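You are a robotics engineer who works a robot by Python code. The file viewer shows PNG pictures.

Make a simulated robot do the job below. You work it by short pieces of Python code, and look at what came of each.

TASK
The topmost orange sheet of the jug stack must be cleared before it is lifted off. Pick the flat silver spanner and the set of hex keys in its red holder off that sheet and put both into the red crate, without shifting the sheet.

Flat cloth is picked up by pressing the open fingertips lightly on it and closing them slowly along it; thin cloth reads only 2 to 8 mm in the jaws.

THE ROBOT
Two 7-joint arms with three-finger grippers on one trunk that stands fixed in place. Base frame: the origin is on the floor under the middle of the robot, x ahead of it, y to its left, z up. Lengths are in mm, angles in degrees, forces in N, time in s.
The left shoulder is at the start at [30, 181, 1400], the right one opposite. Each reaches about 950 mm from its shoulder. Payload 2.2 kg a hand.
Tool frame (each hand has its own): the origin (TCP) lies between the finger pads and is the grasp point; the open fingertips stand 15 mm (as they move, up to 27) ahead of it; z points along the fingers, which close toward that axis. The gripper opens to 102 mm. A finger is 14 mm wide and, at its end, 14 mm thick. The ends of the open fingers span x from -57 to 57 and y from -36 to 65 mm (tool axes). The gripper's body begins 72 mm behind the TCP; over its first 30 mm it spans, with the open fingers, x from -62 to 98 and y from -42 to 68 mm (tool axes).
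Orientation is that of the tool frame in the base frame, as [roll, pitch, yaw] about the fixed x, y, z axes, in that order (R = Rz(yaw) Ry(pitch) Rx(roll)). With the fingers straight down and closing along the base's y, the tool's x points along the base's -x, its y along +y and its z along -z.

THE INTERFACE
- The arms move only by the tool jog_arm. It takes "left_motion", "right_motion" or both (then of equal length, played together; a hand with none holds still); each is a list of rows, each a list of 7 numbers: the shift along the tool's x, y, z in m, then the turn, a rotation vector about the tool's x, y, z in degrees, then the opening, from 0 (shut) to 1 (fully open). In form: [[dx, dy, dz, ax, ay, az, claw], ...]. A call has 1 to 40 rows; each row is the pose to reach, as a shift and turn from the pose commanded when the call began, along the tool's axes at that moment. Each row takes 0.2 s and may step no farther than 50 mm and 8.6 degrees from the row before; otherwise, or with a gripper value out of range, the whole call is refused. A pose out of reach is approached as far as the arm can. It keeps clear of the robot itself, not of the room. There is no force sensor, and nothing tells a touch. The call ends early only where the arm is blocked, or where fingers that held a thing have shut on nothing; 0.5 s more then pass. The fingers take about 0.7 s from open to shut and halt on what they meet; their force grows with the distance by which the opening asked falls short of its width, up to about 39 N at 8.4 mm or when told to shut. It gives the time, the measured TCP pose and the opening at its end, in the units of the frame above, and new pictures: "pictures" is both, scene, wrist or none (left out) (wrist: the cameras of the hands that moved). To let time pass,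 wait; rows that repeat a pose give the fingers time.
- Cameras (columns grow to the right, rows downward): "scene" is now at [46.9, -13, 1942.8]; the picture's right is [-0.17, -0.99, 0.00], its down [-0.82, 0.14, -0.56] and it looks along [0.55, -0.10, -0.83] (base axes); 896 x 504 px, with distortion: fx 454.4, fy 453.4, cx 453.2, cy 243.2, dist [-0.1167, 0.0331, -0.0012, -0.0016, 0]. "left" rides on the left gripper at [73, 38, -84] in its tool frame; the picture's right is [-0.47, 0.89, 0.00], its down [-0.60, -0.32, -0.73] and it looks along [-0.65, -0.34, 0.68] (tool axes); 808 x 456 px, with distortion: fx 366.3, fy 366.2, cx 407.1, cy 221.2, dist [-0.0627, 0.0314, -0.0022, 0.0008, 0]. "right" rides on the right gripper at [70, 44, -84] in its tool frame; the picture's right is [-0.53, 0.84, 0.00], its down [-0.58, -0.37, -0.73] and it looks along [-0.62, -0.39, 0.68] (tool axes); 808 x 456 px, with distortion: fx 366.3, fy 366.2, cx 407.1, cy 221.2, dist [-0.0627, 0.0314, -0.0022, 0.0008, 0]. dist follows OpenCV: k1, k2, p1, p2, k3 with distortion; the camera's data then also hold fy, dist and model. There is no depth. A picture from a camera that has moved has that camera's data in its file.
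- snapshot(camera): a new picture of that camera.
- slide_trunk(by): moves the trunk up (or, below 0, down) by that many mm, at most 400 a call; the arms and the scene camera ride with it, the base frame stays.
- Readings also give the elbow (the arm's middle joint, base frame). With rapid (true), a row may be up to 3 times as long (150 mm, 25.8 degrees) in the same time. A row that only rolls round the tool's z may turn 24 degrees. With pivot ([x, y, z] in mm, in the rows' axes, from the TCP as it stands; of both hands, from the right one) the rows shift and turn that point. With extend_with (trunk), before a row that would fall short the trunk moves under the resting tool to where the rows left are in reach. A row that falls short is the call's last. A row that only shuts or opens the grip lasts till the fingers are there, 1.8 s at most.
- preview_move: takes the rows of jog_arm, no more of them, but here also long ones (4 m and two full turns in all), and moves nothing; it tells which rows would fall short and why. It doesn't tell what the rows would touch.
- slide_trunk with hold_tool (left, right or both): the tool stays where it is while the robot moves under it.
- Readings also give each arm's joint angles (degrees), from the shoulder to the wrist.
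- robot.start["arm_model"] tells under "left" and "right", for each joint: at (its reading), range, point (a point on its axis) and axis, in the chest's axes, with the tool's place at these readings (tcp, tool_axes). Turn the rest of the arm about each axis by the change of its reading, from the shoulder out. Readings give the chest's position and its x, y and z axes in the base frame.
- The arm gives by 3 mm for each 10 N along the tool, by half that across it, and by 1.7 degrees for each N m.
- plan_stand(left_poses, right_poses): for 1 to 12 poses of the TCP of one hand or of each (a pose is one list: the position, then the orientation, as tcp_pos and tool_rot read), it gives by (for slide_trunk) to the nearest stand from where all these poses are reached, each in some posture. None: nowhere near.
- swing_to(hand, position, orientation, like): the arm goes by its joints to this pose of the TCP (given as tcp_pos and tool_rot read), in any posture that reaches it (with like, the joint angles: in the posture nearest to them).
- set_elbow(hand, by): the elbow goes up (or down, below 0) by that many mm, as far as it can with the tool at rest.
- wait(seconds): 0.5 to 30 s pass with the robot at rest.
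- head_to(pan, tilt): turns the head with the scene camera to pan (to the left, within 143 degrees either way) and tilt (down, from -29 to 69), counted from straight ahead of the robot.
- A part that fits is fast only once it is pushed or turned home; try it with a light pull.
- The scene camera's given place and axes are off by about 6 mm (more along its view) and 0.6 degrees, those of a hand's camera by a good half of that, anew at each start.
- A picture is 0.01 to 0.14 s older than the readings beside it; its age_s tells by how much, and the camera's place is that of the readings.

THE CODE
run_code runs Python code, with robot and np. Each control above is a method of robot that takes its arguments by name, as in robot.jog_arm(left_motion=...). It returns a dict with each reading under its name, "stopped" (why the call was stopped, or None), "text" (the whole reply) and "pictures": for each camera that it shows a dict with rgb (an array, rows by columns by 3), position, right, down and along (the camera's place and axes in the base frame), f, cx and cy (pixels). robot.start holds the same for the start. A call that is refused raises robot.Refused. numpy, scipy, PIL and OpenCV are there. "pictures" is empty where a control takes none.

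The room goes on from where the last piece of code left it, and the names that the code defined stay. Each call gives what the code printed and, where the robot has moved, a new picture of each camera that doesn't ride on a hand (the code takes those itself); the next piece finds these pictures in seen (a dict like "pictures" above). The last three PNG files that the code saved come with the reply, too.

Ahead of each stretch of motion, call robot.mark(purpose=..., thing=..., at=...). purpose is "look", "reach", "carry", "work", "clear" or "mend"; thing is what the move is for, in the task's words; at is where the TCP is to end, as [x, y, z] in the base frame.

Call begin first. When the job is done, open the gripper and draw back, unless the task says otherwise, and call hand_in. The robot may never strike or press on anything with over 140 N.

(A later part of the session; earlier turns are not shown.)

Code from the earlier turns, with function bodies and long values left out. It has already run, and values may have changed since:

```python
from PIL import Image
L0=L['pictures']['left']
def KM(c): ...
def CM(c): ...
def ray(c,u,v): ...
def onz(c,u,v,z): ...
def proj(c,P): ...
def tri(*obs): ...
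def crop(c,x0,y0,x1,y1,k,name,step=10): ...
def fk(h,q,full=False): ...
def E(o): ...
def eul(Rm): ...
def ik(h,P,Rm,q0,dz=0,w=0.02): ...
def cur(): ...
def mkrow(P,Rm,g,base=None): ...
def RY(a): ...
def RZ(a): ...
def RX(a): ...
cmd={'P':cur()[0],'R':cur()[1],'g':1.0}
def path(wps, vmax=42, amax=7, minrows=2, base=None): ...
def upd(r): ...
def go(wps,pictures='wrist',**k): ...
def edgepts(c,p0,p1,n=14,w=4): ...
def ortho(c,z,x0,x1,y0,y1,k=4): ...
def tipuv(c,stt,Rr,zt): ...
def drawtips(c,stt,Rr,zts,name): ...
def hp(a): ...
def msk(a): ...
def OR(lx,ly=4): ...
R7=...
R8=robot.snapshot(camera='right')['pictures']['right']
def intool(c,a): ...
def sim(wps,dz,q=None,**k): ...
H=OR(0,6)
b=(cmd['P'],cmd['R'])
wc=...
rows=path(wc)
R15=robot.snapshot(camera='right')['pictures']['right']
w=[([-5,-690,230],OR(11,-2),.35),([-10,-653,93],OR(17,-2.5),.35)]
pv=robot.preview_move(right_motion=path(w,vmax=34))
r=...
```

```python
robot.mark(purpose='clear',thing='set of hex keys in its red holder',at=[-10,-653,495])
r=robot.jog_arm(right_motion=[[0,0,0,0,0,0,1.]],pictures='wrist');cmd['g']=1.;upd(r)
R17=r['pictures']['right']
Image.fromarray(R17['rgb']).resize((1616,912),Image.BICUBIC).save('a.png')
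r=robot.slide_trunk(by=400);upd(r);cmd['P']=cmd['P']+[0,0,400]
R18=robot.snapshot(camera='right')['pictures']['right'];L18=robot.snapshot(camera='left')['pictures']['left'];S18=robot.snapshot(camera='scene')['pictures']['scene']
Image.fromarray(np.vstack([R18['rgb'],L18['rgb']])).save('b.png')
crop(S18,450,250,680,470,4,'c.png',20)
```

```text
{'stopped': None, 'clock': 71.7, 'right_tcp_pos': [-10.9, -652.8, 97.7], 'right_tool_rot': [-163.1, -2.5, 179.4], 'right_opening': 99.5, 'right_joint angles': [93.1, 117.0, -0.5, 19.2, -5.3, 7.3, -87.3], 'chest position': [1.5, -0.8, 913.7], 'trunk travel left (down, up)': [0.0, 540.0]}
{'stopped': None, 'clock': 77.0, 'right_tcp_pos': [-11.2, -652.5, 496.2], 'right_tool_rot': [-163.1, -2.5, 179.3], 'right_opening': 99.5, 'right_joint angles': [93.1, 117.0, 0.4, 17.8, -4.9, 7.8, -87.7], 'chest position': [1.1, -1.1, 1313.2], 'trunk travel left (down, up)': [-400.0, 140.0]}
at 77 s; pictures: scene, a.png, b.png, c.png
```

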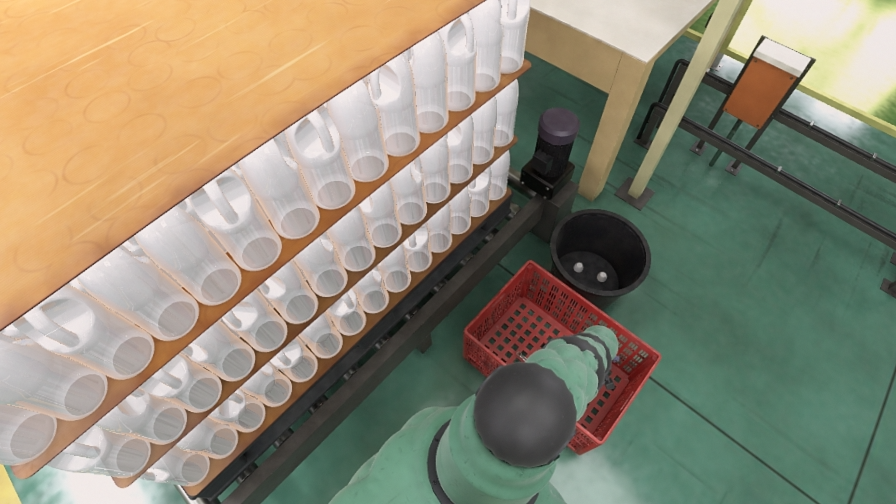

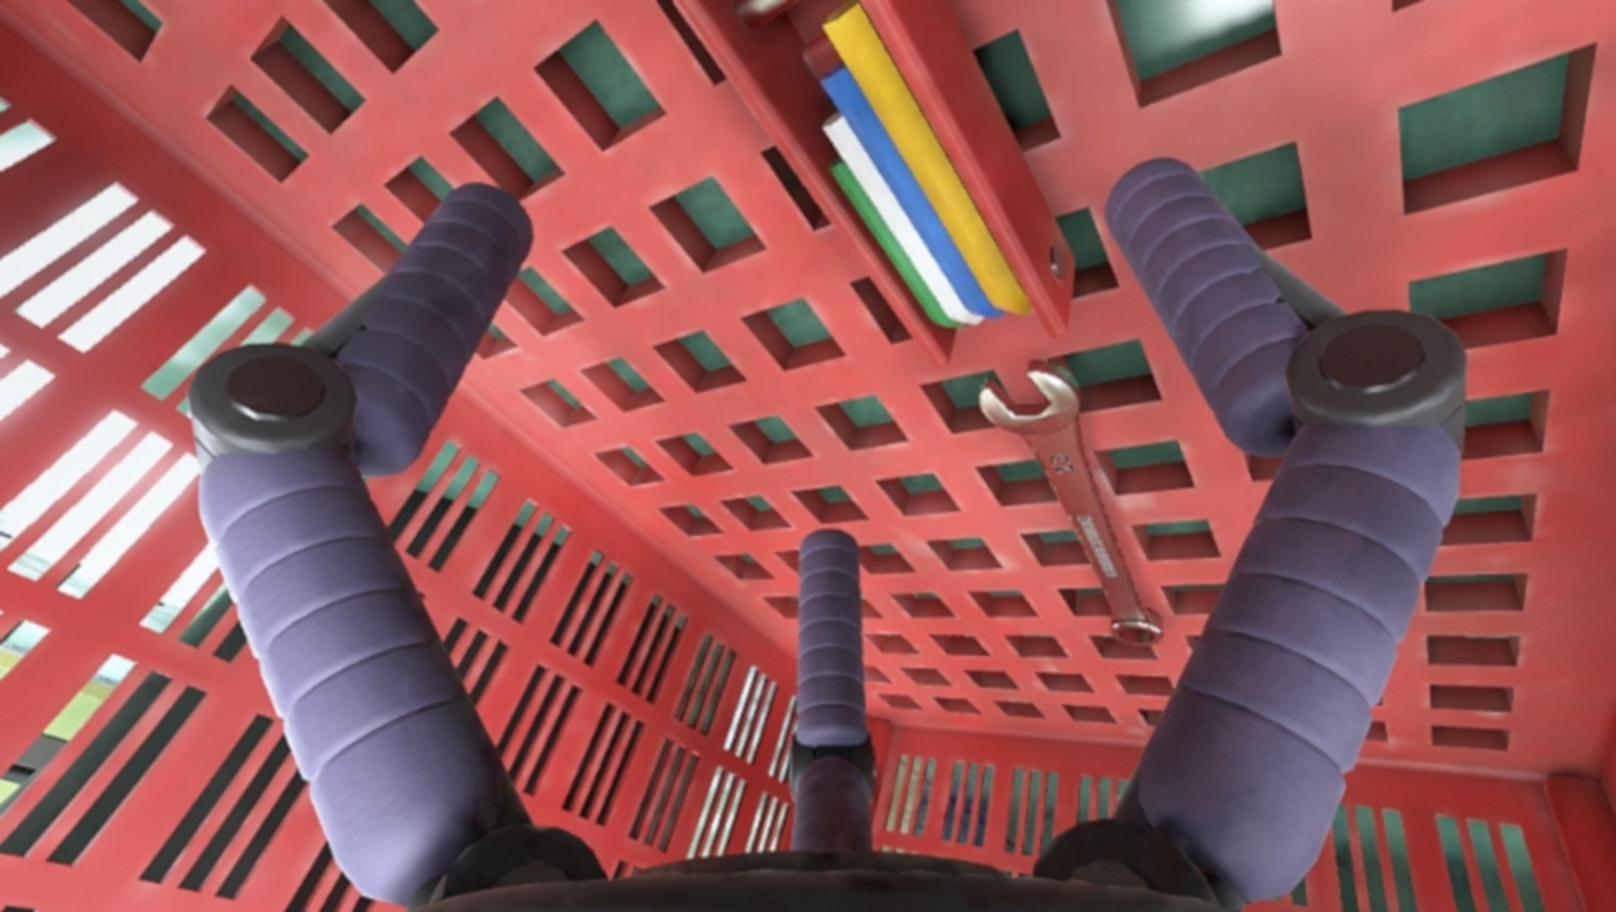

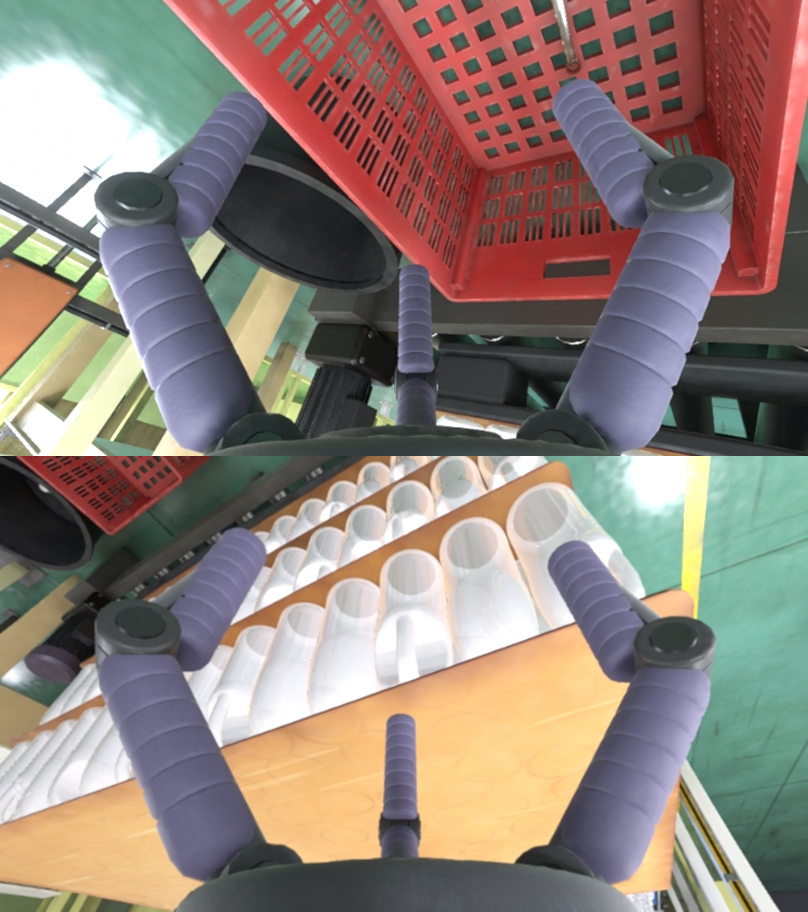

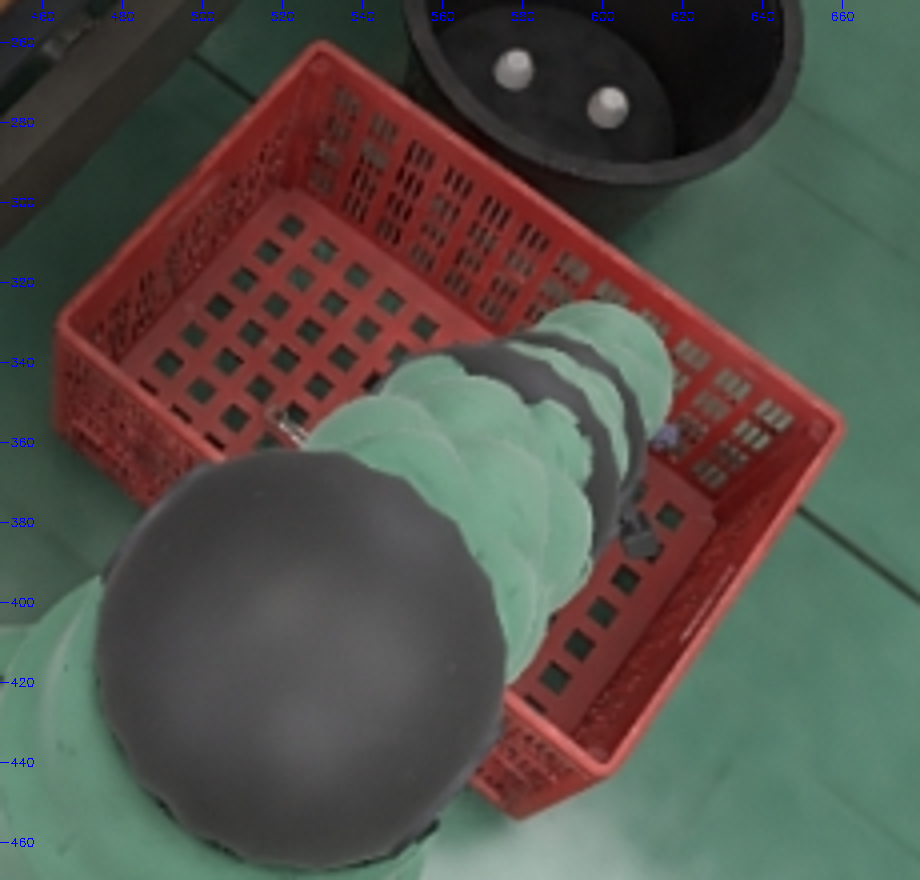

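```python
for nm,c in(('start',L0),('end',L18)):
    p=proj(c,[[595,-60,1325],[595,300,1325]]);e=edgepts(c,p[0],p[1],6,8)
    print(nm,[tuple(onz(c,u,v,1325)[:2].round(1).tolist()) for u,v in e])
Image.fromarray(np.vstack([ortho(L0,1325,560,800,-100,520,2),ortho(L18,1325,560,800,-100,520,2)])).save('a.png')
```

```text
start [(597.2, -61.9), (597.2, 30.3), (596.7, 109.1), (596.1, 180.0), (596.2, 242.8), (596.4, 299.7)]
end [(601.3, -68.1), (597.8, 32.8), (597.6, 114.4), (597.5, 183.3), (597.4, 244.8), (597.6, 299.5)]
at 77 s; pictures: a.png
```

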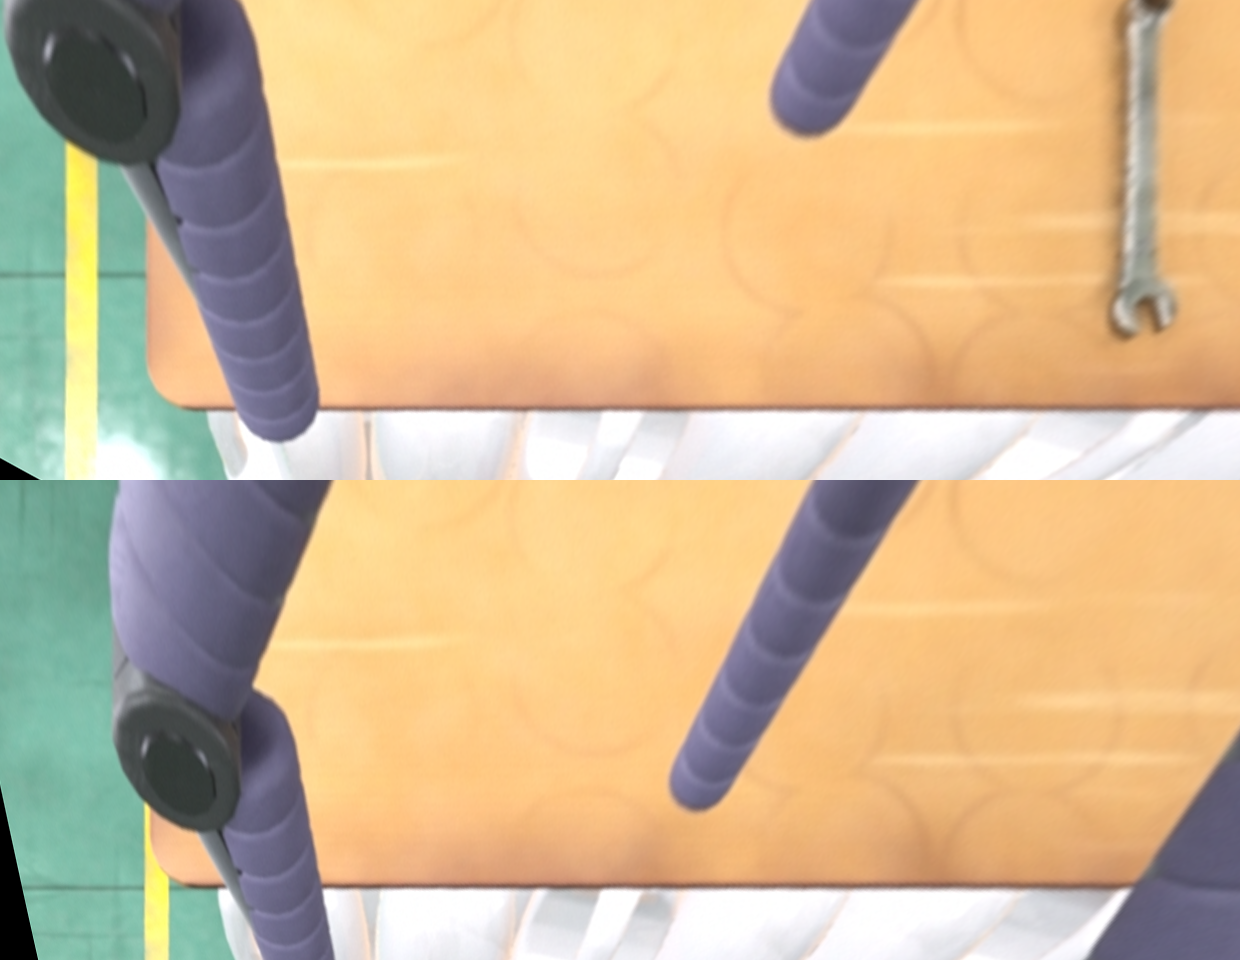

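Request:
hand_in()

```text
Handed in.
```

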